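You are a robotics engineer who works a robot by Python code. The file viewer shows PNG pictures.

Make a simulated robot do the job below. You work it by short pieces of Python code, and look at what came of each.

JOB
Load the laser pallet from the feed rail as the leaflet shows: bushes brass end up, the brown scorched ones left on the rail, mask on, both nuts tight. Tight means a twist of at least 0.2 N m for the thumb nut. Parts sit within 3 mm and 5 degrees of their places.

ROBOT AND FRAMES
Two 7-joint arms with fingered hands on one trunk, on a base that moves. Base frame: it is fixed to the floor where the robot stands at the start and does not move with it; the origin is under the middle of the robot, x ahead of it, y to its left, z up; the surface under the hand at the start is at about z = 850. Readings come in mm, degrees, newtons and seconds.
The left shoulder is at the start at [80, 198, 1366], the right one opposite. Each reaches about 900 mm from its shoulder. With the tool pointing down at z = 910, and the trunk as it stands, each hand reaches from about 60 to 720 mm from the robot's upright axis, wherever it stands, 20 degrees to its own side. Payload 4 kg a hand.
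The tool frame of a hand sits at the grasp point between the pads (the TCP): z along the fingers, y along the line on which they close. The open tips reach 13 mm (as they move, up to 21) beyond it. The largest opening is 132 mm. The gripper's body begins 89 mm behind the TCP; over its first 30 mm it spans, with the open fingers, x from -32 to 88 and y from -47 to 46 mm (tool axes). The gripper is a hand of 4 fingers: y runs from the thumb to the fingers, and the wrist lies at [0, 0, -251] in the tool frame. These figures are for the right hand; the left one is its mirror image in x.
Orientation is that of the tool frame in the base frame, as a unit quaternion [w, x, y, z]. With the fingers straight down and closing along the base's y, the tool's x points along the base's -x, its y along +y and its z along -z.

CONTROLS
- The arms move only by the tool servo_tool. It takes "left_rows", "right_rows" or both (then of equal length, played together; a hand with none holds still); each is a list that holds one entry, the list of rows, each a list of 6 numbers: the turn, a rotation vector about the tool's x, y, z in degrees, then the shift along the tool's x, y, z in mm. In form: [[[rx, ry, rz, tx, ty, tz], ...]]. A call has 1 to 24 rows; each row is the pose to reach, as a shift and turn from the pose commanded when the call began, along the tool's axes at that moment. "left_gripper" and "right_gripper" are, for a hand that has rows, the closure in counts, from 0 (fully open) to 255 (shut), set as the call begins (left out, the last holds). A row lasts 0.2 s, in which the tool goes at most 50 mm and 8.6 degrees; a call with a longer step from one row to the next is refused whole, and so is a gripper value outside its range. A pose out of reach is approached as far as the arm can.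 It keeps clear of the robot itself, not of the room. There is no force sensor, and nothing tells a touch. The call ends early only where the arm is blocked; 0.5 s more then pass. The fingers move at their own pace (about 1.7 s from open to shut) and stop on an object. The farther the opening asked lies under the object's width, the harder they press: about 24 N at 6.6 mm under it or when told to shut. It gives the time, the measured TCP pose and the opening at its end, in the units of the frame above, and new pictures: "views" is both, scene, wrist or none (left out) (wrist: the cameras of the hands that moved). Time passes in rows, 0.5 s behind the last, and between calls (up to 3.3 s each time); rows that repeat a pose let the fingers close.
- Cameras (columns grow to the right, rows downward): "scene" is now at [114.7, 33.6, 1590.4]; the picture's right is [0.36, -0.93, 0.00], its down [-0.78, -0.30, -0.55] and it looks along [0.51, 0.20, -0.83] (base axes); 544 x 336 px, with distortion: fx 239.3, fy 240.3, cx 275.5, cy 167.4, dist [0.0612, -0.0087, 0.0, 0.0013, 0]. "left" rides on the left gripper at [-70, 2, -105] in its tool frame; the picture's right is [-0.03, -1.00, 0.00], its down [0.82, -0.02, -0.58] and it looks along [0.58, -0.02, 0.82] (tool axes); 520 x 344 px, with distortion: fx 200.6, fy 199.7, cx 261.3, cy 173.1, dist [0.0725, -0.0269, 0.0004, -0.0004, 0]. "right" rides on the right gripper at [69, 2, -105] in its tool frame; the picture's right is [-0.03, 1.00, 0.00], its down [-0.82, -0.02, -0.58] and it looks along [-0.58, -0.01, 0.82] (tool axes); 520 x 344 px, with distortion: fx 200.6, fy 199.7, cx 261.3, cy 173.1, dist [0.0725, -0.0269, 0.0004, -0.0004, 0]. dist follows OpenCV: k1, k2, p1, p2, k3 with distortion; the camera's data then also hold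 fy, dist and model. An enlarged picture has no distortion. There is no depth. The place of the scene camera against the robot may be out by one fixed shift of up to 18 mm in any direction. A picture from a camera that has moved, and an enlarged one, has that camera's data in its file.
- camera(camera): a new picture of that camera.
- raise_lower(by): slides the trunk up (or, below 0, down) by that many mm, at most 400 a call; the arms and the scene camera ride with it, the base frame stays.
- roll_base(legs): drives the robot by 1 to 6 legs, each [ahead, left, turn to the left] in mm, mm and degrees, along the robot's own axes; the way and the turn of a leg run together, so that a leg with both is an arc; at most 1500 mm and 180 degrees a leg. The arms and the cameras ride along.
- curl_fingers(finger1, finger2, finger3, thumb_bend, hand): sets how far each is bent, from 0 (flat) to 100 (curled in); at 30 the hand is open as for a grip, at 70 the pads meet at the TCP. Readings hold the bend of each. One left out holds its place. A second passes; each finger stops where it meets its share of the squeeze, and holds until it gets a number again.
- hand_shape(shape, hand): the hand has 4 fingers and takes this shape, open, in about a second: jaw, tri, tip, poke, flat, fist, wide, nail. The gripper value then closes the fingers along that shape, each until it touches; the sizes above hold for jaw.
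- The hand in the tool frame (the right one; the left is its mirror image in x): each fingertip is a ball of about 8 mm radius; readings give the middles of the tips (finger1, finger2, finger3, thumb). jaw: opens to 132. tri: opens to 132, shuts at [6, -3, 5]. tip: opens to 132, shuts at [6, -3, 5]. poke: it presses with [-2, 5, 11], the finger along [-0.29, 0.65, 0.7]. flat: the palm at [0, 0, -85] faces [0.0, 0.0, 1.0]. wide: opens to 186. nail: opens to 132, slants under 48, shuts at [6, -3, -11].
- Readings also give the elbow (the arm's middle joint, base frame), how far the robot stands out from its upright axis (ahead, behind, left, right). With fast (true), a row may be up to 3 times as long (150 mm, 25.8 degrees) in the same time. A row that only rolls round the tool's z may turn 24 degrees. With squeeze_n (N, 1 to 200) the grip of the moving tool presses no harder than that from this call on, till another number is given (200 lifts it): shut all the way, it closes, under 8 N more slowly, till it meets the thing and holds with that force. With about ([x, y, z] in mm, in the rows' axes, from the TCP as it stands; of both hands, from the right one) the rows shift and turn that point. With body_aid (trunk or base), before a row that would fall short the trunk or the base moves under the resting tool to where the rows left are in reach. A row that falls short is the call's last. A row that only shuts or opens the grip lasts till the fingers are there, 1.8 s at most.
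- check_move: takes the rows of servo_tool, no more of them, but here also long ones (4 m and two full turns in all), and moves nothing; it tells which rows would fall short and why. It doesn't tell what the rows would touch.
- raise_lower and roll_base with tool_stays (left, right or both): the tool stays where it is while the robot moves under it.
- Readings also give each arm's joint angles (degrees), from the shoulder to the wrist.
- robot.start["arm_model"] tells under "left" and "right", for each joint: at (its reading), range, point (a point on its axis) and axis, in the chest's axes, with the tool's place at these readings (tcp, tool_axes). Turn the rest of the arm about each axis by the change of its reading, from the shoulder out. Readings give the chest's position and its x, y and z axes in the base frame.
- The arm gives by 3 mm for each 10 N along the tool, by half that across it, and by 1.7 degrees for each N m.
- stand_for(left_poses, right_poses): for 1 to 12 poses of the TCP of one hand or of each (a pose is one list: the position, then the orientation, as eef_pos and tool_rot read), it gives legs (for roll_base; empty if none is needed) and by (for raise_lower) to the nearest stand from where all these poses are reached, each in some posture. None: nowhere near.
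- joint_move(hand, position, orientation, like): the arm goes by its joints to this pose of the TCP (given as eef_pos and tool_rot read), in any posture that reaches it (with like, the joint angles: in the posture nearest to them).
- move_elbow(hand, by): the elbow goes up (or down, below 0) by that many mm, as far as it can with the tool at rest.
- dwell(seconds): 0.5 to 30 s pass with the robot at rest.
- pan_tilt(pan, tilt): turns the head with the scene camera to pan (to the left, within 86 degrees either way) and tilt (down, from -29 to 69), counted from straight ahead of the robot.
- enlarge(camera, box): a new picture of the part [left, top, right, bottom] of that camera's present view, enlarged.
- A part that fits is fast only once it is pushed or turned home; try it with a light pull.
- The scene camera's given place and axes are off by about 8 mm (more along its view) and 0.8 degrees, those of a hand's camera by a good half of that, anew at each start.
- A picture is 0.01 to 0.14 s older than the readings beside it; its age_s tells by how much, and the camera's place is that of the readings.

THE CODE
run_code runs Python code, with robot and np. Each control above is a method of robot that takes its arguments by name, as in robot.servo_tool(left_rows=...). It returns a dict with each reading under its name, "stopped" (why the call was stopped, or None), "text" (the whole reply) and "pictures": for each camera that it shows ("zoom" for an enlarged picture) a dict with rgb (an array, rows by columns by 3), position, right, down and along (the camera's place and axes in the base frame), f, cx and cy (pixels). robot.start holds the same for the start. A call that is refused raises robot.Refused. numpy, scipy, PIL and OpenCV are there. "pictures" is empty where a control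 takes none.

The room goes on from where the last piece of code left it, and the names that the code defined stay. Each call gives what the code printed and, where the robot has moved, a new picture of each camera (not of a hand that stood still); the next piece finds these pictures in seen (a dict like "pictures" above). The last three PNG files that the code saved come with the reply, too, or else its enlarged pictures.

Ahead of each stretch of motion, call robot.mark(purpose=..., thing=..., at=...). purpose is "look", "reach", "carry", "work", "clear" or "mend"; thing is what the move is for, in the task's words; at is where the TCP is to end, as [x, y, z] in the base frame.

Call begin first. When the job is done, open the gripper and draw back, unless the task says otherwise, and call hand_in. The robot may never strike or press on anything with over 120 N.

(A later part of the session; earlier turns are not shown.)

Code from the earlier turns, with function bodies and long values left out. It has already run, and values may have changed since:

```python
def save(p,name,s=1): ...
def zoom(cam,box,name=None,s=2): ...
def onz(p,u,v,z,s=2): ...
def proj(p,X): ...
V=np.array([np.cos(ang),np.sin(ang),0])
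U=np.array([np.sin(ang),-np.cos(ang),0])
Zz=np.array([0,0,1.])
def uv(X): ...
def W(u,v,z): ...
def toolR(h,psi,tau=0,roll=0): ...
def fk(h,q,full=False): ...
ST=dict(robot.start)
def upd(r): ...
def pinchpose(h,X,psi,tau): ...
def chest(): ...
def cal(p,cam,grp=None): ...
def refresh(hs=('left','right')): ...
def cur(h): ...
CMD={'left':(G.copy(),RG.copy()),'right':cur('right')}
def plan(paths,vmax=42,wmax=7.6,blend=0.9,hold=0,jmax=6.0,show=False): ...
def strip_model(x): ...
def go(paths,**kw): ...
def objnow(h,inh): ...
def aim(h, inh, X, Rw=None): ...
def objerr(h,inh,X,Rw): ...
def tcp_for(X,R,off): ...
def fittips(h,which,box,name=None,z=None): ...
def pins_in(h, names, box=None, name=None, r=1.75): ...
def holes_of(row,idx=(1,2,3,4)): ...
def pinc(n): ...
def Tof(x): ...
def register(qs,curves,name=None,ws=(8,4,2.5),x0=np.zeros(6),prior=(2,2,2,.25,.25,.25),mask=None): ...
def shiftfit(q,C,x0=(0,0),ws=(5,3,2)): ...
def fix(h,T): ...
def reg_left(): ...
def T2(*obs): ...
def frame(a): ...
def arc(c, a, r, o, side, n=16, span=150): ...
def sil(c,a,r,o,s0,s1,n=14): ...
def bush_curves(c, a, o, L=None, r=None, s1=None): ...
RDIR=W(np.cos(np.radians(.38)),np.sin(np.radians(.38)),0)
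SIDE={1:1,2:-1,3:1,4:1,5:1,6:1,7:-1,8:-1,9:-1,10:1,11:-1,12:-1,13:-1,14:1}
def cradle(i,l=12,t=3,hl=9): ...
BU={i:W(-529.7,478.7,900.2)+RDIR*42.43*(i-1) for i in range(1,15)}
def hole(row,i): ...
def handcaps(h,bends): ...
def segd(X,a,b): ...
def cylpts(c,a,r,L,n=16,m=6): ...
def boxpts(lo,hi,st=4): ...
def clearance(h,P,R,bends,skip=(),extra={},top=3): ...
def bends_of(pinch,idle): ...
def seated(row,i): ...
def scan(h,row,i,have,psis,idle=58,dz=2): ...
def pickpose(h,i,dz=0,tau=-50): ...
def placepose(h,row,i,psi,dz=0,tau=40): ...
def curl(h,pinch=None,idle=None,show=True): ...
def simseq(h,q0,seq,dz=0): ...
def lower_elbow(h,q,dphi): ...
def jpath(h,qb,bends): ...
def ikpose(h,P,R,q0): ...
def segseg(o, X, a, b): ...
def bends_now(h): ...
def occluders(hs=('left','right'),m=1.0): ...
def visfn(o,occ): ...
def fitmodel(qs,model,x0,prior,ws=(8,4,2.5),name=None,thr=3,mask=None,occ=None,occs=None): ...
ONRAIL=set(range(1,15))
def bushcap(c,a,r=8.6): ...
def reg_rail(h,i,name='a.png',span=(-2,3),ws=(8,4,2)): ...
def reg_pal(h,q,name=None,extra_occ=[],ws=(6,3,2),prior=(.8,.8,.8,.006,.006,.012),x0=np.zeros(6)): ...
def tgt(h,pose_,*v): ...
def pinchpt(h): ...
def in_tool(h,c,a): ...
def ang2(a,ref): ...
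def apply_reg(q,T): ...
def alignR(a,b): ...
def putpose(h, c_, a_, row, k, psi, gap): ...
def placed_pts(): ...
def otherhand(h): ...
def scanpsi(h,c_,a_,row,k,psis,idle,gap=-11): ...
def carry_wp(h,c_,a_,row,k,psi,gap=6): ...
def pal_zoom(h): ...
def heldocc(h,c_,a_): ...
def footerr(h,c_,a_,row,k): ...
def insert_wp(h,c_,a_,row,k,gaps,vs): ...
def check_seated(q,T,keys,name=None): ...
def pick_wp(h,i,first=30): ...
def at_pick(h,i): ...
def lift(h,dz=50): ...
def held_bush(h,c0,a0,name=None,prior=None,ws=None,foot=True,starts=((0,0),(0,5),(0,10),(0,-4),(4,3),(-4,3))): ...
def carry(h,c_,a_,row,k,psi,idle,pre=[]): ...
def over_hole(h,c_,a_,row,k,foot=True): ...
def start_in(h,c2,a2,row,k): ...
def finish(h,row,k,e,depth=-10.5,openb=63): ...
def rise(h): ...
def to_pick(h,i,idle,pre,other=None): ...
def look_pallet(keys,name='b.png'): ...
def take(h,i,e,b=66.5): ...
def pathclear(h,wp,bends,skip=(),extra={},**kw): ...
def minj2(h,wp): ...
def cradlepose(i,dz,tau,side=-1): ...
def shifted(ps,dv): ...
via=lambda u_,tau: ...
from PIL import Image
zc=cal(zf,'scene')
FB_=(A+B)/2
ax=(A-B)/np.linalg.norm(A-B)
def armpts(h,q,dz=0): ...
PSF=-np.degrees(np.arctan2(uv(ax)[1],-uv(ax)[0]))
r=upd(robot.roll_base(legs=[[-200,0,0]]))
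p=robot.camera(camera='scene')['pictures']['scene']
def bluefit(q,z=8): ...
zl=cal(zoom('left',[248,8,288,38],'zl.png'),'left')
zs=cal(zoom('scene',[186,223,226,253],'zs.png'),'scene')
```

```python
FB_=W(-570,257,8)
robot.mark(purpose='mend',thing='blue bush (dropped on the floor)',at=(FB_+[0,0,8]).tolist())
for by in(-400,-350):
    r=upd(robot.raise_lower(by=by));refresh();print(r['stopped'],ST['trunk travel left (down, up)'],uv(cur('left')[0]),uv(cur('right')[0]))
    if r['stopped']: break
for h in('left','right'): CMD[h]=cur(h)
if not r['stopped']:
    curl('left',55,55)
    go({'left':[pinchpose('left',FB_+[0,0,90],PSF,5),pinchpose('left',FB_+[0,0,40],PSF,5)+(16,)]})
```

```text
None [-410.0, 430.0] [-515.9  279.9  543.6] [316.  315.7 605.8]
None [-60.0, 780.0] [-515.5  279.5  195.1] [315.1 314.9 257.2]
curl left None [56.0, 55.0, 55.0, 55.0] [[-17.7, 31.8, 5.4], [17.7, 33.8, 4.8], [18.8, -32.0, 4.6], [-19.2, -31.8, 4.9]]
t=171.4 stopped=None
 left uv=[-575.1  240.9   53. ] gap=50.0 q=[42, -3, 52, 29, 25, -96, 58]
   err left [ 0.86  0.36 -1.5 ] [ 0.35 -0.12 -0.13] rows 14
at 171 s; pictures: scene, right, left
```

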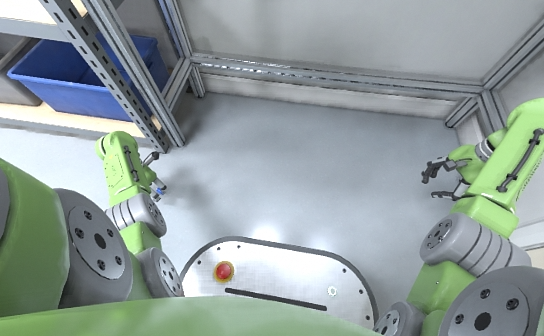

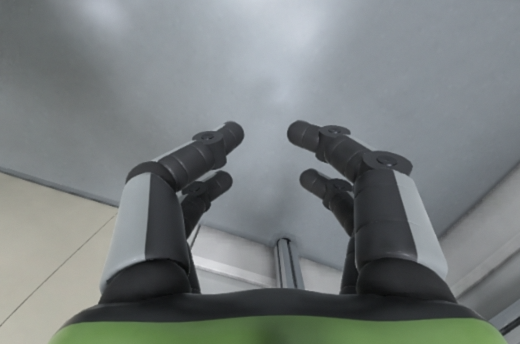

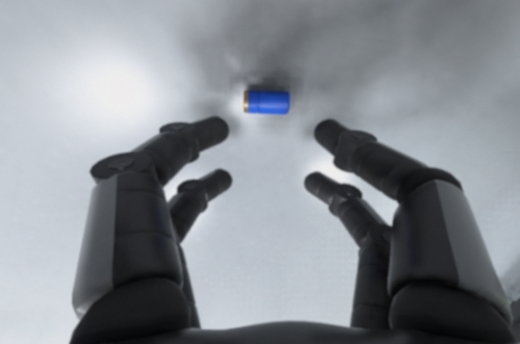

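```python
def fit_free(h,c0,a0,name='a.png',prior=(3,3,2,4,.3),ws=(10,5,2.5,1.5),half=(40,26),occs=None):
    q0=cal(robot.camera(camera=h)['pictures'][h],h);u_,v_=proj(q0,c0)[0];q=cal(zoom(h,[u_-half[0],v_-half[1],u_+half[0],v_+half[1]]),h);o=q['position']
    e1=np.cross(Zz,a0);e1/=np.linalg.norm(e1);e2=np.cross(a0,e1)
    def ca(x):
        a=a0+np.radians(x[3])*e1+np.radians(x[4])*e2;return c0+x[0]*a0+x[1]*e1+x[2]*e2,a/np.linalg.norm(a)
    def model(x):
        c,a=ca(x);return bush_curves(c,a,o)
    x=fitmodel([q],model,np.zeros(5),prior,ws=ws,name=[name] if name else None,occ=occluders([h]))
    with np.printoptions(precision=2): print('free bush',x,fitmodel.q)
    return ca(x)
q0=cal(robot.camera(camera='left')['pictures']['left'],'left');c0=bluefit(cal(zoom('left',[227,76,307,128]),'left'))+ax*1.2;print(uv(c0))
cF,aF=fit_free('left',c0,ax);print(uv(cF),uv(aF))
zs=cal(zoom('scene',[140,176,180,204],'zs.png'),'scene')
```

```text
[-570.5  260.7    8. ]
free bush [ 0.34  0.33 -1.06 -0.08 -0.52] (0.2, 70)
[-570.9  260.5    6.9] [-0.9  0.3 -0. ]
at 171 s; pictures: a.png, zs.png
```

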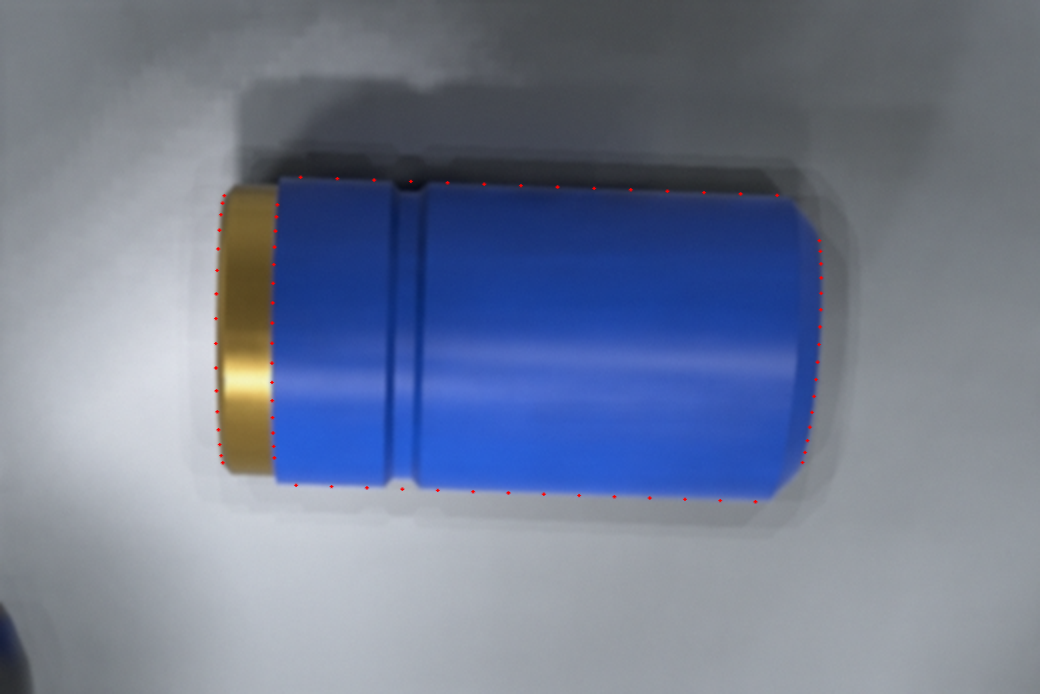

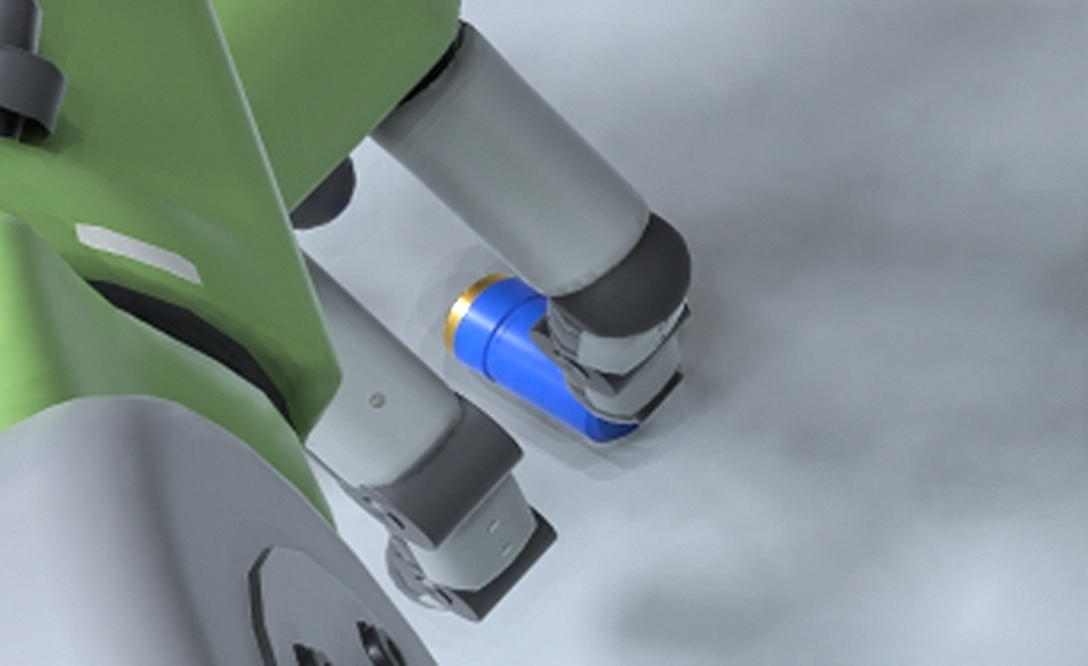

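```python
h='left';refresh([h])
d=cF+[0,0,2.5]-pinchpt(h);print(uv(d))
c0,R0=CMD[h]
go({h:[(c0+d+[0,0,14],R0,12),(c0+d,R0,5)]},blend=0.5)
cF2,aF2=fit_free(h,cF,aF,prior=(2,2,2,2,.5),half=(52,32))
cT,aT=in_tool(h,cF2,aF2);print('in tool',cT,aT,'pinch-bush',uv(pinchpt(h)-cF2))
```

```text
[ -1.9   3.1 -37.2]
t=173.1 stopped=None
 left uv=[-576.9  245.2   16. ] gap=50.0 q=[42, 4, 42, 26, 22, -88, 55]
   err left [ 0.93  1.59 -1.38] [ 0.32 -0.09 -0.09] rows 6
free bush [-0.42 -0.39 -0.37  0.11 -0.03] (0.17, 66)
in tool [-17.5  -0.8   8. ] [0. 1. 0.] pinch-bush [-0.5  1.   3. ]
at 173 s; pictures: scene, left, a.png
```

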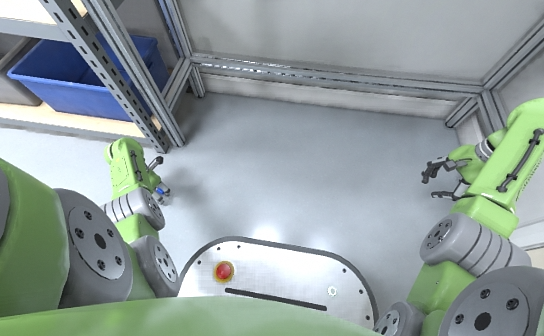

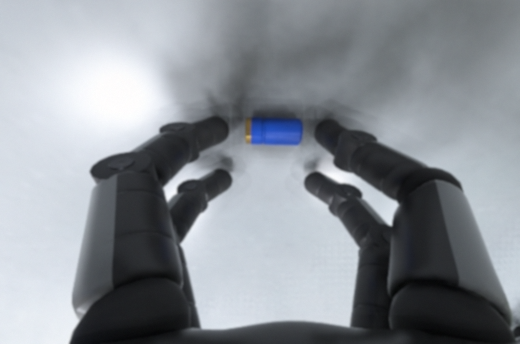

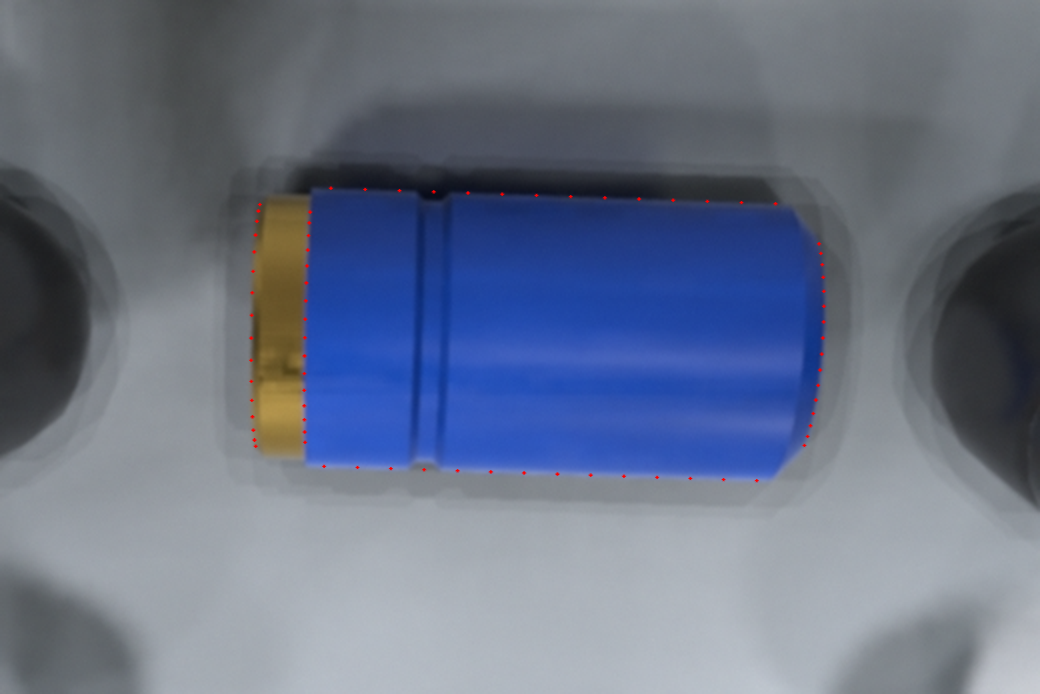

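```python
c0,R0=CMD[h]
go({h:[(c0+R0@[0.4,-0.6,1.2],R0,4)]},blend=0.3,quiet=True)
curl(h,61.8)
go({h:lift(h,25)})
def fit_held(h,cT,aT,name='a.png',**kw):
    refresh([h]);P,R=cur(h);kw.setdefault('prior',(2,2,2,4,2));kw.setdefault('half',(52,32));c,a=fit_free(h,P+R@cT,R@aT,name,**kw);cT,aT=in_tool(h,c,a)
    with np.printoptions(precision=3): print('in tool',cT.round(2),aT)
    return cT,aT
cT,aT=fit_held(h,np.array([-18,0,6.8]),aT)
```

```text
curl left None [61.0, 55.0, 55.0, 61.0] [[-17.3, 23.0, 6.1], [17.7, 33.8, 4.8], [18.8, -32.0, 4.6], [-18.3, -24.2, 5.6]]
t=176.4 stopped=None
 left uv=[-576.5  243.9   41.3] gap=30.6 q=[42, 0, 49, 28, 24, -93, 57]
   err left [0.93 0.98 0.06] [ 0.37  0.   -0.19] rows 5
free bush [ 0.43 -1.09  3.41  1.03  1.08] (0.21, 34)
in tool [-18.81   0.46   3.32] [ 0.021  1.    -0.007]
at 176 s; pictures: scene, left, a.png
```

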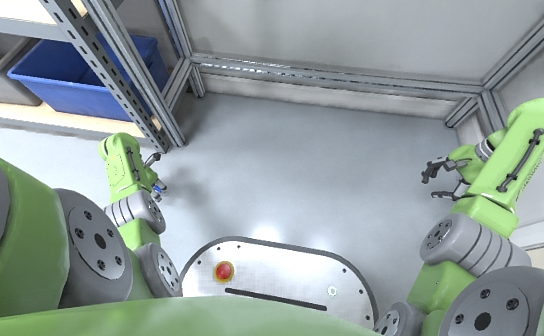

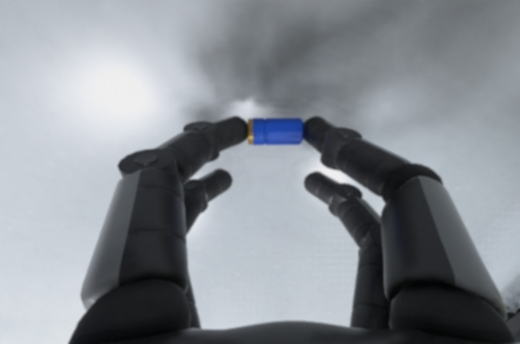

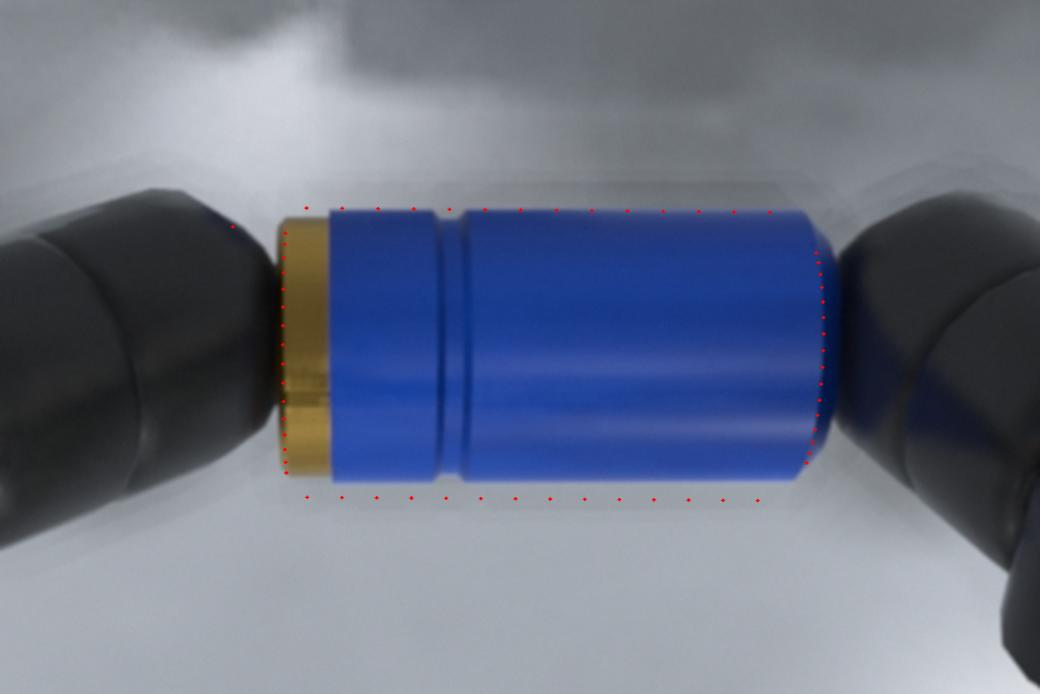

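```python
cT,aT=fit_held(h,np.array([-17.9,-1.4,7.2]),np.array([0.02,1,0])/1.0002,ws=(5,3,1.5),prior=(1,1,1,2,1))
z0=zoom('left',[225,100,329,164])
robot.mark(purpose='mend',thing='blue bush (back to the rail)',at=(BU[14]+[0,0,60]).tolist())
r=upd(robot.raise_lower(by=350));refresh();print(r['stopped'],ST['left_finger_gap'],uv(cur('left')[0]))
z1=zoom('left',[225,100,329,164])
Image.fromarray(np.vstack([z0['rgb'],z1['rgb']])).save('b.png')
cT1,aT1=fit_held(h,cT,aT,name='c.png',ws=(5,3,1.5),prior=(1,1,1,2,1))
```

```text
free bush [-0.35  1.31 -2.18  0.45  0.86] (0.12, 40)
in tool [-16.78  -1.77   9.48] [ 0.029  0.999 -0.014]
None 30.6 [-577.   243.9  389.9]
free bush [ 0.06  0.57 -0.9  -0.19  0.37] (0.07, 48)
in tool [-16.28  -1.71  10.42] [ 0.026  0.999 -0.021]
at 181 s; pictures: scene, right, left, a.png, b.png, c.png
```

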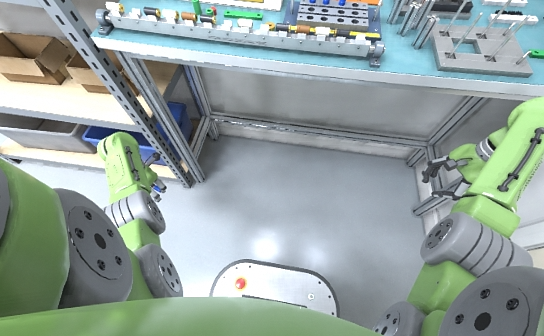

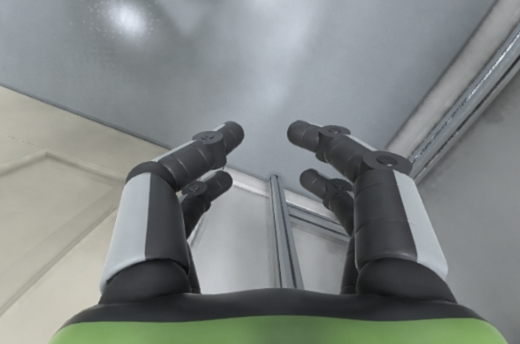

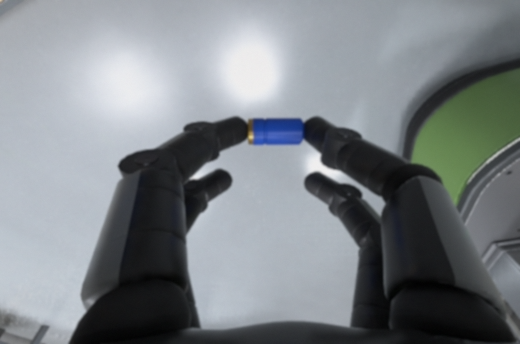

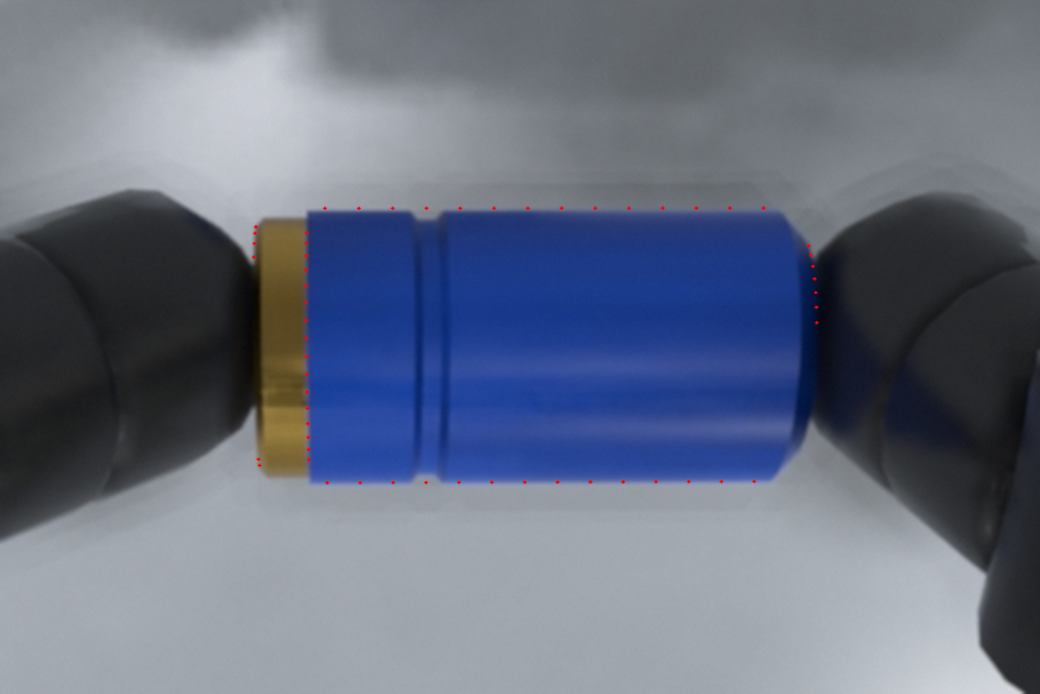

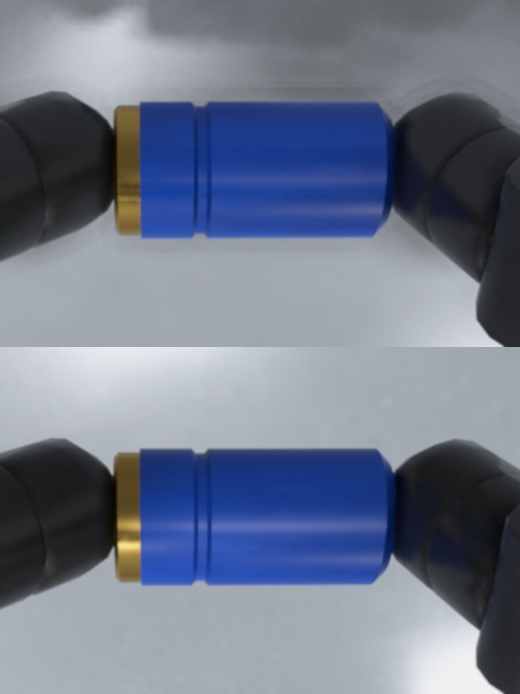

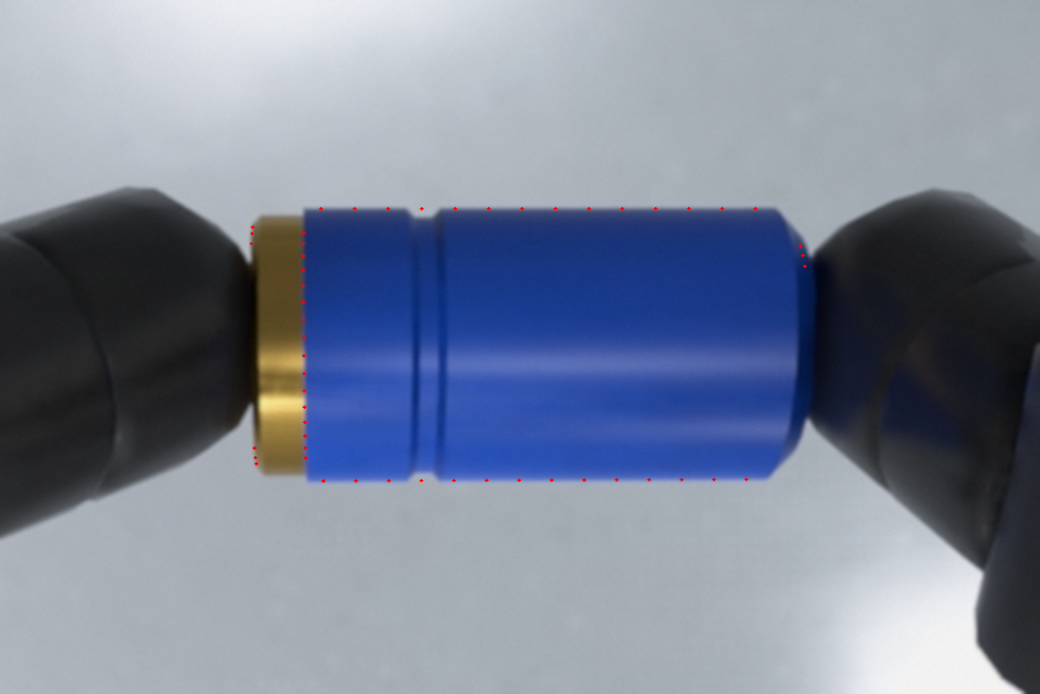

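```python
r=upd(robot.raise_lower(by=400));refresh();print(r['stopped'],ST['left_finger_gap'],uv(cur('left')[0]),uv(cur('right')[0]),ST['trunk travel left (down, up)'])
for h_ in('left','right'): CMD[h_]=cur(h_)
cT=np.array([-18.1,-1.8,7.2]);aT=np.array([0.025,1,0]);aT/=np.linalg.norm(aT)
def simat(h,q0,seq,dv,du=0,dz=0):
    keep=ST['chest position'];ST['chest position']=(np.array(keep)+W(du,dv,dz)).tolist()
    try: return simseq(h,q0,seq)
    finally: ST['chest position']=keep
print(uv(np.array(ST['chest position'])))
for dv in(200,240):
    print('dv',dv)
    simat('left',ST['left_joint angles'],[('up',[pinchpose('left',W(-450,480,980),-15,5)]),('over14',[pinchpose('left',BU[14]+[0,0,50],0,5)]),('c14',[pinchpose('left',BU[14],0,5)]),('regrip',[cradlepose(14,50,-50),cradlepose(14,0,-50)]),
       ('B4',[placepose('left','B',4,-145,50),placepose('left','B',4,-145)]),('13',[pickpose('left',13,50),pickpose('left',13)]),('M1',[placepose('left','M',1,-165,50),placepose('left','M',1,-165)]),
       ('12',[pickpose('left',12,50),pickpose('left',12)]),('F1',[placepose('left','F',1,-155,50),placepose('left','F',1,-155)]),('8',[pickpose('left',8,50),pickpose('left',8)]),('F2',[placepose('left','F',2,-135,50),placepose('left','F',2,-135)])],dv)
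    simat('right',ST['right_joint angles'],[('10',[pickpose('right',10,50),pickpose('right',10)]),('M4',[placepose('right','M',4,165,50),placepose('right','M',4,165)]),('6',[pickpose('right',6,50),pickpose('right',6)]),('M3',[placepose('right','M',3,142,50),placepose('right','M',3,142)]),
       ('3',[pickpose('right',3,50),pickpose('right',3)]),('M2',[placepose('right','M',2,135,50),placepose('right','M',2,135)]),('1',[pickpose('right',1,50),pickpose('right',1)]),('F3',[placepose('right','F',3,140,50),placepose('right','F',3,140)])],dv)
```

```text
None 30.6 [-577.8  243.3  790.8] [ 315.5  315.7 1006.6] [-814.0, 26.0]
[ -81.  -136.2 1399.9]
dv 200
Traceback (most recent call last):
  File "code124", line 12, in <module>
    ('B4',[placepose('left','B',4,-145,50),placepose('left','B',4,-145)]),('13',[pickpose('left',13,50),pickpose('left',13)]),('M1',[placepose('left','M',1,-165,50),placepose('left','M',1,-165)]),
           ~~~~~~~~~^^^^^^^^^^^^^^^^^^^^^^
  File "code73", line 3, in placepose
    def placepose(h,row,i,psi,dz=0,tau=40): return pinchpose(h,hole(row,i)+[0,0,-13.8+32-GD+dz],psi,tau)
                                                               ~~~~^^^^^^^
  File "code70", line 6, in hole
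    x=SEAT[row];return W(*x[:3])+objR(x[3])[:,0]*SH[i][0]
                                 ~~~~~~~~~~^^^^^
IndexError: too many indices for array: array is 1-dimensional, but 2 were indexed
at 188 s; pictures: scene, right, left
```

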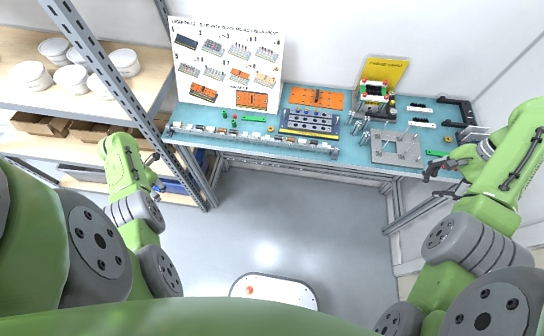

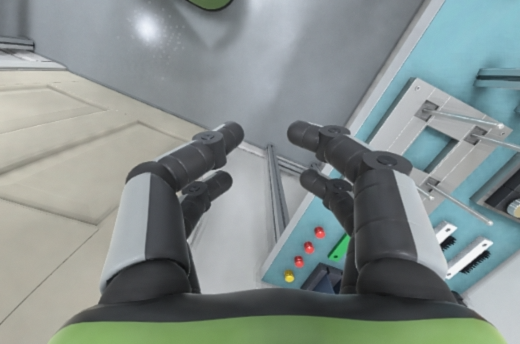

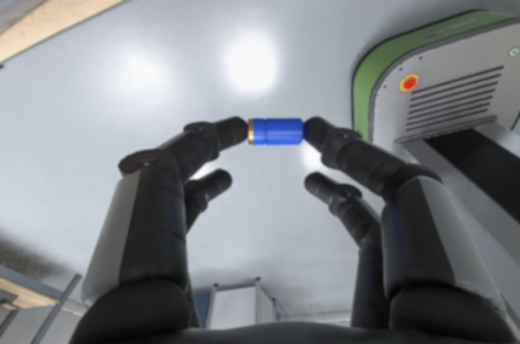

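```python
B=np.c_[U,V,Zz]
import types,dis
used={}
def names(co):
    s=set(i.argval for i in dis.get_instructions(co) if i.opname=='LOAD_GLOBAL')
    for k in co.co_consts:
        if isinstance(k,types.CodeType): s|=names(k)
    return s
for n_,f_ in list(globals().items()):
    if isinstance(f_,types.FunctionType) and f_.__code__.co_filename.startswith('code'):
        for g_ in names(f_.__code__):
            if g_ in globals() and not callable(globals()[g_]) and not isinstance(globals()[g_],types.ModuleType): used.setdefault(g_,[]).append(n_)
print({k:(v if len(k)<3 and len(v)<6 else len(v)) for k,v in used.items()})
print(uv(hole('B',4)))
for dv in(200,240):
    print('dv',dv)
    simat('left',ST['left_joint angles'],[('up',[pinchpose('left',W(-450,480,980),-15,5)]),('over14',[pinchpose('left',BU[14]+[0,0,50],0,5)]),('c14',[pinchpose('left',BU[14],0,5)]),('regrip',[cradlepose(14,50,-50),cradlepose(14,0,-50)]),
       ('B4',[placepose('left','B',4,-145,50),placepose('left','B',4,-145)]),('13',[pickpose('left',13,50),pickpose('left',13)]),('M1',[placepose('left','M',1,-165,50),placepose('left','M',1,-165)]),
       ('12',[pickpose('left',12,50),pickpose('left',12)]),('F1',[placepose('left','F',1,-155,50),placepose('left','F',1,-155)]),('8',[pickpose('left',8,50),pickpose('left',8)]),('F2',[placepose('left','F',2,-135,50),placepose('left','F',2,-135)])],dv)
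    simat('right',ST['right_joint angles'],[('10',[pickpose('right',10,50),pickpose('right',10)]),('M4',[placepose('right','M',4,165,50),placepose('right','M',4,165)]),('6',[pickpose('right',6,50),pickpose('right',6)]),('M3',[placepose('right','M',3,142,50),placepose('right','M',3,142)]),
       ('3',[pickpose('right',3,50),pickpose('right',3)]),('M2',[placepose('right','M',2,135,50),placepose('right','M',2,135)]),('1',[pickpose('right',1,50),pickpose('right',1)]),('F3',[placepose('right','F',3,140,50),placepose('right','F',3,140)])],dv)
```

```text
{'robot': 13, 'AMn': 1, 'AM': ['ik', 'sols'], 'U': ['uv', 'W', 'toolR'], 'V': ['uv', 'W', 'toolR', 'cradle', 'shifted'], 'Zz': 9, 'rng': 1, 'OFFS': 1, 'q0': ['cost'], 'qg': ['cost'], 'h': ['cost'], 'ST': 11, 'TP': ['cur', 'refresh', 'fix'], 'CMD': 9, 'OBS': 3, 'OLD': 1, 'PAR': 5, 'FIX': 1, 'EXTRA': 1, 'PT': ['bundle', 'pins_in', 'pinc'], 'PN': ['toolof', 'camtool', 'f'], 'RN': ['toolof', 'camtool', 'f'], 'TIPOBS': 1, 'B': 6, 'SH': ['strip_model', 'holes_of', 'hole'], 'SEAT': 2, 'PCEN': 1, 'RT': ['reg_left'], 'BR_': 2, 'BL': 8, 'RDIR': 6, 'BU': 6, 'FJ': ['handcaps', 'bends_now'], 'FB': ['handcaps', 'bends_now'], 'OB': ['clearance', 'take'], 'GD': 7, 'SIDE': 4, 'ONRAIL': 2, 'PLACED': 4, 'GV': ['held_bush'], 'HR': ['held_bush'], 'ey': ['ang2', 'take'], 'COL': 2, 'BCOL': 1}
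[ 13.1 641.  876.6]
dv 200
   left up [  26  -32   95   37   45 -132   96] minj2 -32.0 maxj3 95.0 minj6 -132.0 err 0.1
   left over14 [ -41   -7   82   19   44 -120  172] minj2 -43.0 maxj3 95.0 minj6 -135.0 err 0.2
   left c14 [ -41   -5   73   20   40 -112  167] minj2 -7.0 maxj3 82.0 minj6 -120.0 err 0.2
   left regrip [-14 -23  55  52  77 -90  30] minj2 -36.0 maxj3 78.0 minj6 -112.0 err 0.1
   left B4 [-45  29  25  26 -14 -91  26] minj2 -23.0 maxj3 58.0 minj6 -105.0 err 0.2
   left 13 [ -7 -26  58  51  80 -96  28] minj2 -30.0 maxj3 66.0 minj6 -105.0 err 0.2
   left M1 [-35 -13  45  62  -9 -81 -12] minj2 -26.0 maxj3 62.0 minj6 -104.0 err 0.1
   left 12 [   0  -27   60   49   82 -103   26] minj2 -32.0 maxj3 68.0 minj6 -109.0 err 0.2
   left F1 [-40 -16  49  59 -10 -91   6] minj2 -27.0 maxj3 65.0 minj6 -107.0 err 0.1
   left 8 [  27  -19   64   34   90 -128   19] minj2 -30.0 maxj3 75.0 minj6 -133.0 err 0.1
   left F2 [ -45    2   47   38   -6 -106   36] minj2 -29.0 maxj3 70.0 minj6 -128.0 err 0.1
   right 10 [ -8 -31  77  29  78 -89  19] minj2 -38.0 maxj3 95.0 minj6 -140.0 err 0.1
   right M4 [-24 -30  66  52  -9 -69 -23] minj2 -33.0 maxj3 82.0 minj6 -96.0 err 0.1
   right 6 [-33 -12  62  27  69 -67  29] minj2 -29.0 maxj3 77.0 minj6 -93.0 err 0.1
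   right M3 [-34 -13  65  32 -14 -88  15] minj2 -16.0 maxj3 77.0 minj6 -100.0 err 0.2
   right 3 [-45  15  40  19  63 -53  32] minj2 -13.0 maxj3 69.0 minj6 -97.0 err 0.2
   right M2 [-38   0  61  20 -12 -94  29] minj2 -4.0 maxj3 70.0 minj6 -103.0 err 0.1
   right 1 [-52  55 -10  20  65 -41  25] minj2 -0.0 maxj3 62.0 minj6 -98.0 err 3.8
   right F3 [ -37   -6   31   72   -6 -105   19] minj2 -7.0 maxj3 38.0 minj6 -121.0 err 3.0
dv 240
   left up [  29  -42   95   50   47 -135   95] minj2 -42.0 maxj3 95.0 minj6 -135.0 err 0.2
   left over14 [ -44  -17   95   12   42 -115  172] minj2 -55.0 maxj3 95.0 minj6 -137.0 err 1.9
   left c14 [ -44  -15   87   13   38 -107  168] minj2 -17.0 maxj3 95.0 minj6 -115.0 err 1.3
   left regrip [-15 -37  69  48  76 -85  26] minj2 -51.0 maxj3 93.0 minj6 -107.0 err 0.2
   left B4 [-48  17  41  23 -12 -94  29] minj2 -37.0 maxj3 73.0 minj6 -104.0 err 0.1
   left 13 [ -8 -40  72  46  79 -91  23] minj2 -45.0 maxj3 80.0 minj6 -101.0 err 0.1
   left M1 [-39 -26  60  56 -11 -80  -7] minj2 -40.0 maxj3 77.0 minj6 -99.0 err 0.1
   left 12 [  1 -41  74  45  81 -99  20] minj2 -47.0 maxj3 82.0 minj6 -104.0 err 0.1
   left F1 [-44 -28  65  52 -11 -90  11] minj2 -42.0 maxj3 80.0 minj6 -101.0 err 0.1
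   left 8 [  30  -31   78   27   87 -126   13] minj2 -46.0 maxj3 89.0 minj6 -131.0 err 0.1
   left F2 [ -49   -9   63   30   -6 -106   40] minj2 -45.0 maxj3 85.0 minj6 -126.0 err 0.2
   right 10 [ -9 -41  77  40  78 -89  21] minj2 -48.0 maxj3 95.0 minj6 -140.0 err 0.1
   right M4 [-27 -38  66  60 -10 -72 -20] minj2 -41.0 maxj3 83.0 minj6 -97.0 err 0.1
   right 6 [-36 -22  65  36  67 -65  33] minj2 -38.0 maxj3 79.0 minj6 -95.0 err 0.1
   right M3 [-37 -22  68  40 -12 -92  19] minj2 -25.0 maxj3 80.0 minj6 -104.0 err 0.2
   right 3 [-49   5  46  26  59 -53  39] minj2 -22.0 maxj3 73.0 minj6 -101.0 err 0.1
   right M2 [ -42  -10   65   28  -10 -100   33] minj2 -13.0 maxj3 74.0 minj6 -108.0 err 0.1
   right 1 [-55  34  19  18  59 -42  35] minj2 -10.0 maxj3 67.0 minj6 -103.0 err 0.1
   right F3 [-41 -30  75  39 -11 -95  25] minj2 -33.0 maxj3 82.0 minj6 -107.0 err 0.1
at 188 s; pictures: none, as the robot has not moved
```

```python
for du,dv,tau in[(0,200,5),(0,200,-8),(0,200,20),(30,200,5),(30,200,-8),(50,210,0)]:
    print(du,dv,tau)
    sh=W(du,dv,0)
    simat('left',ST['left_joint angles'],[('arc',[pinchpose('left',W(-520,290,930)+sh,-18,5),pinchpose('left',W(-330,375,975)+sh,-10,5),pinchpose('left',W(-130,350,975)+sh,-3,tau),pinchpose('left',BU[14]+[0,0,55],0,tau)]),('c14',[pinchpose('left',BU[14],0,tau)])],dv,du)
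```

```text
0 200 5
   left arc [ -41   -7   88    9   42 -116  170] minj2 -19.0 maxj3 95.0 minj6 -126.0 err 0.1
   left c14 [ -41   -5   79   11   38 -108  165] minj2 -7.0 maxj3 88.0 minj6 -116.0 err 0.1
0 200 -8
   left arc [ -46  -21   89   27   29 -109  171] minj2 -32.0 maxj3 95.0 minj6 -126.0 err 0.1
   left c14 [ -46  -19   81   27   25 -100  167] minj2 -21.0 maxj3 89.0 minj6 -109.0 err 0.1
0 200 20
   left arc [ -36   12   72    2   58 -128  172] minj2 -19.0 maxj3 91.0 minj6 -139.0 err 2.7
   left c14 [ -36   15   61    6   53 -120  167] minj2 12.0 maxj3 72.0 minj6 -128.0 err 2.4
30 200 5
   left arc [ -38  -13   93   12   42 -117  167] minj2 -19.0 maxj3 95.0 minj6 -126.0 err 0.1
   left c14 [ -38  -11   83   13   38 -108  162] minj2 -13.0 maxj3 93.0 minj6 -117.0 err 0.1
30 200 -8
   left arc [ -43  -28   93   31   30 -109  168] minj2 -33.0 maxj3 95.0 minj6 -126.0 err 0.1
   left c14 [ -43  -25   84   31   26 -100  164] minj2 -28.0 maxj3 93.0 minj6 -109.0 err 0.1
50 210 0
   left arc [ -38  -27   95   27   39 -117  167] minj2 -27.0 maxj3 95.0 minj6 -126.0 err 0.1
   left c14 [ -38  -24   86   27   35 -108  163] minj2 -27.0 maxj3 95.0 minj6 -117.0 err 0.1
at 188 s; pictures: none, as the robot has not moved
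```

```python
h='left'
def endpose(X,tau=5):
    R=toolR(h,0,tau);R=alignR(R@aT,-RDIR)@R
    return X-R@cT,R
C14=BU[14]+RDIR*5.0
wp=[pinchpose('left',W(-520,290,930),-18,5),pinchpose('left',W(-330,375,975),-10,5),pinchpose('left',W(-130,350,975),-5,5),endpose(C14+W(0,-200,52))]
plan({h:wp},show=True);print(minj2(h,wp),uv(wp[-1][1][:,1]))
robot.mark(purpose='mend',thing='blue bush (to a vacant cradle for a new grip)',at=endpose(C14)[0].tolist())
go({h:wp})
```

```text
left rows 21 ik err 0.1 qend [ -41   -6   87    9   42 -116  169] min [ -41  -19   50    9   24 -126   57] max [ 42  -1  95  31  44 -94 169]
-18.984962533928222 [-1.  0. -0.]
t=193.4 stopped=None
 left uv=[ 26.1 268.8 962.6] gap=30.6 q=[-41, -4, 90, 5, 41, -115, 168]
   err left [1.36 3.77 1.67] [ 0.1  -0.15  0.13] rows 21
at 193 s; pictures: scene, left
```

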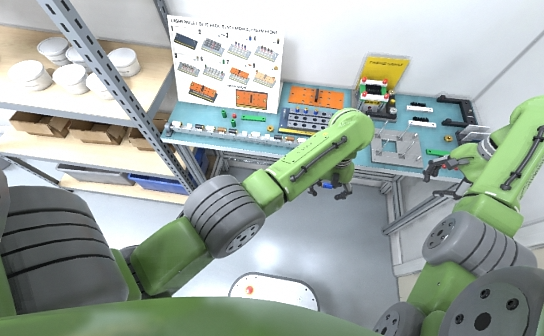

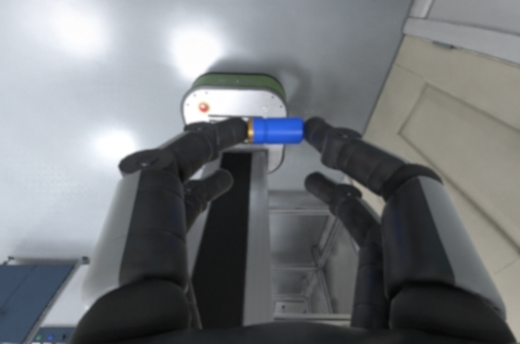

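```python
c_old={k:CMD[k] for k in CMD};b0=np.array(ST['robot x, y, heading'])
r=upd(robot.roll_base(legs=[[198,0,0]]));refresh();b1=np.array(ST['robot x, y, heading'])
print(r['stopped'],b1,uv(cur('left')[0]),uv(cur('right')[0]),ST['left_finger_gap'])
for k in CMD: CMD[k]=cur(k)
pl_=robot.camera(camera='left')['pictures']['left'];q0=cal(pl_,'left')
print(proj(q0,np.array([BU[12],BU[13],BU[14]])))
save(pl_,'l.png',2)
```

```text
None [32.6 88.8 14.4] [ 26.  465.  962.7] [ 316.7  510.2 1005.2] 30.6
[[152.6  94.6]
 [208.7  96. ]
 [263.3  96.8]]
at 196 s; pictures: scene, right, left, l.png
```

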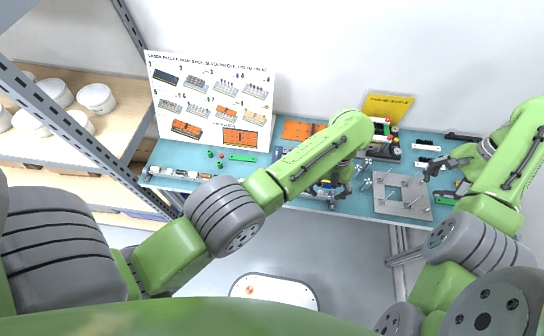

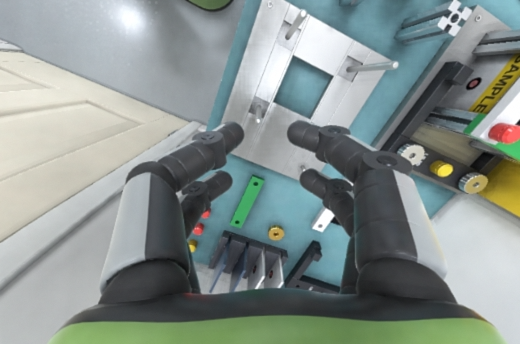

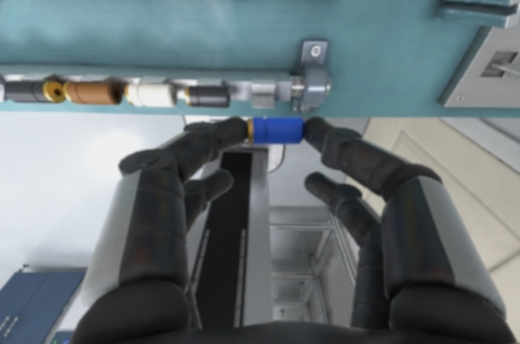

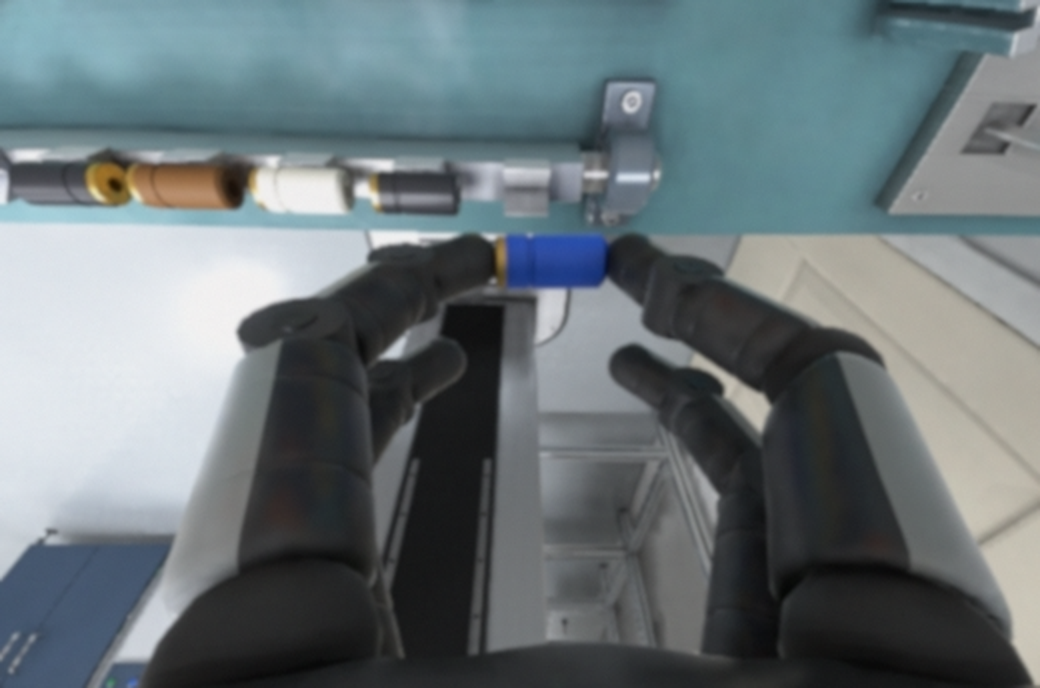

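```python
def reg_ids(h,ids,name='a.png',ws=(8,4,2),extra_occ=[],prior=(1.5,1.5,1.2),pad=14):
    q0=cal(robot.camera(camera=h)['pictures'][h],h);o=q0['position']
    px=proj(q0,np.array([BU[k]+s*RDIR*20 for k in ids for s in(-1,1)]))
    q=cal(zoom(h,[px[:,0].min()-pad/3,px[:,1].min()-pad,px[:,0].max()+pad/3,px[:,1].max()+pad]),h);curves=[];occs=[]
    for k in ids:
        Cs=bush_curves(BU[k],RDIR*SIDE[k],o);curves+=Cs;occs+=[[bushcap(BU[j],RDIR) for j in ONRAIL if abs(j-k)==1]]*len(Cs)
    x=fitmodel([q],lambda x:[C+B@x for C in curves],np.zeros(3),prior,ws=ws,name=[name] if name else None,occ=occluders([h])+extra_occ,occs=occs)
    with np.printoptions(precision=2): print('rail reg',x,fitmodel.q)
    refresh([h]);fix(h,(np.eye(3),B@x))
print(SIDE)
reg_ids(h,[12,13],'b.png')
P,R=cur(h);print('bush-target',uv(P+R@cT-C14),uv(R@aT)*57.3)
```

```text
{1: 1, 2: -1, 3: 1, 4: 1, 5: 1, 6: 1, 7: -1, 8: -1, 9: -1, 10: 1, 11: -1, 12: -1, 13: -1, 14: 1}
rail reg [-0.08 -0.39  0.41] (0.31, 113)
  true - cmd [ 0.08  0.39 -0.41] [0. 0. 0.]
bush-target [ 1.4  0.4 53.2] [-57.3  -0.4  -0. ]
at 196 s; pictures: b.png
```

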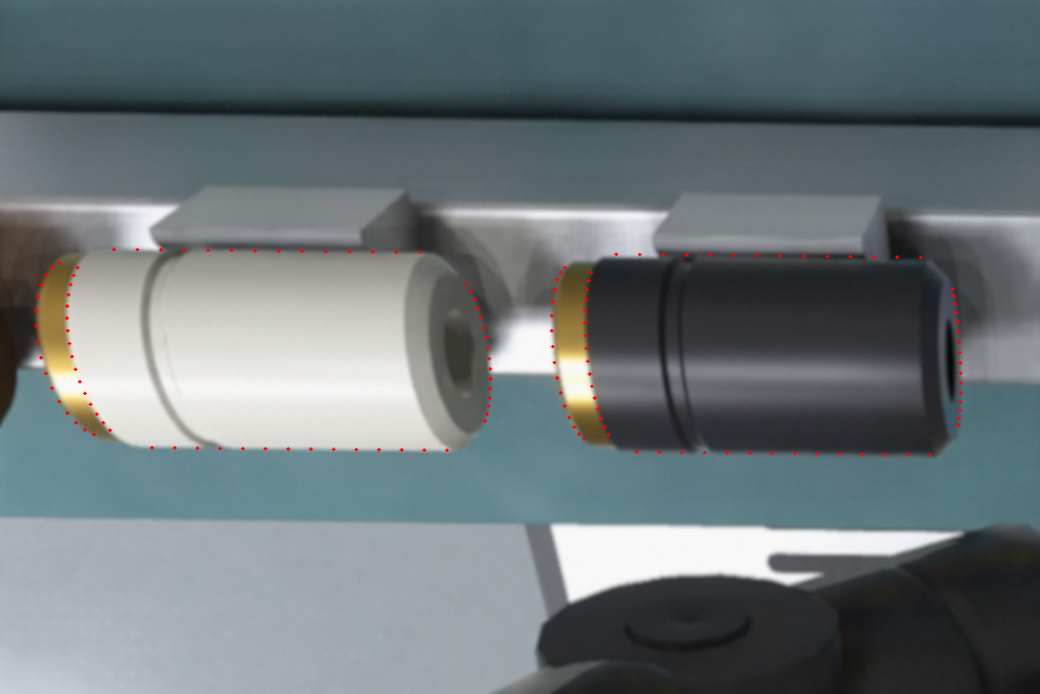

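```python
def endpose2(d,roll=8,off=5):
    a=-RDIR*np.cos(np.radians(roll))+Zz*np.sin(np.radians(roll));R=toolR(h,0,5);R=alignR(R@aT,a)@R
    return BU[14]+RDIR*off+[0,0,d]-R@cT,R
for d_ in(8,6,5,4,3): print(d_,clearance(h,*endpose2(d_),bends_now(h),top=3))
off_=cur(h)[0]-CMD[h][0]
P,R=endpose2(30);P2,R2=endpose2(14)
go({h:[(P-off_,R,12),(P2-off_,R2,6)]},blend=0.6)
reg_ids(h,[12,13],'b.png')
P,R=cur(h);print('bush-target',uv(P+R@cT-C14),uv(R@aT)*57.3)
zoom('left',[190,90,330,170],'c.png');
```

```text
8 [(2.3, 'b13', 'distal'), (4.5, 'rail', 'distal'), (15.0, 'pillowR', 'distal')]
6 [(1.2, 'b13', 'distal'), (2.8, 'rail', 'distal'), (13.2, 'pillowR', 'distal')]
5 [(0.7, 'b13', 'distal'), (1.9, 'rail', 'distal'), (12.3, 'pillowR', 'distal')]
4 [(0.2, 'b13', 'distal'), (1.1, 'rail', 'distal'), (11.4, 'pillowR', 'distal')]
3 [(-0.4, 'b13', 'distal'), (0.4, 'rail', 'distal'), (10.5, 'pillowR', 'distal')]
t=197.4 stopped=None
 left uv=[ 26.7 462.9 923.5] gap=30.6 q=[-44, 5, 77, 2, 36, -114, 171]
   err left [ 0.81 -1.78 -0.12] [ 0.03 -0.01  0.16] rows 6
rail reg [-0.02 -1.44 -0.45] (0.3, 107)
  true - cmd [ 0.83 -0.34  0.33] [ 0.03 -0.01  0.16]
bush-target [ 0.7 -0.7 14.8] [-56.7  -0.5   8. ]
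at 197 s; pictures: scene, left, b.png, c.png
```

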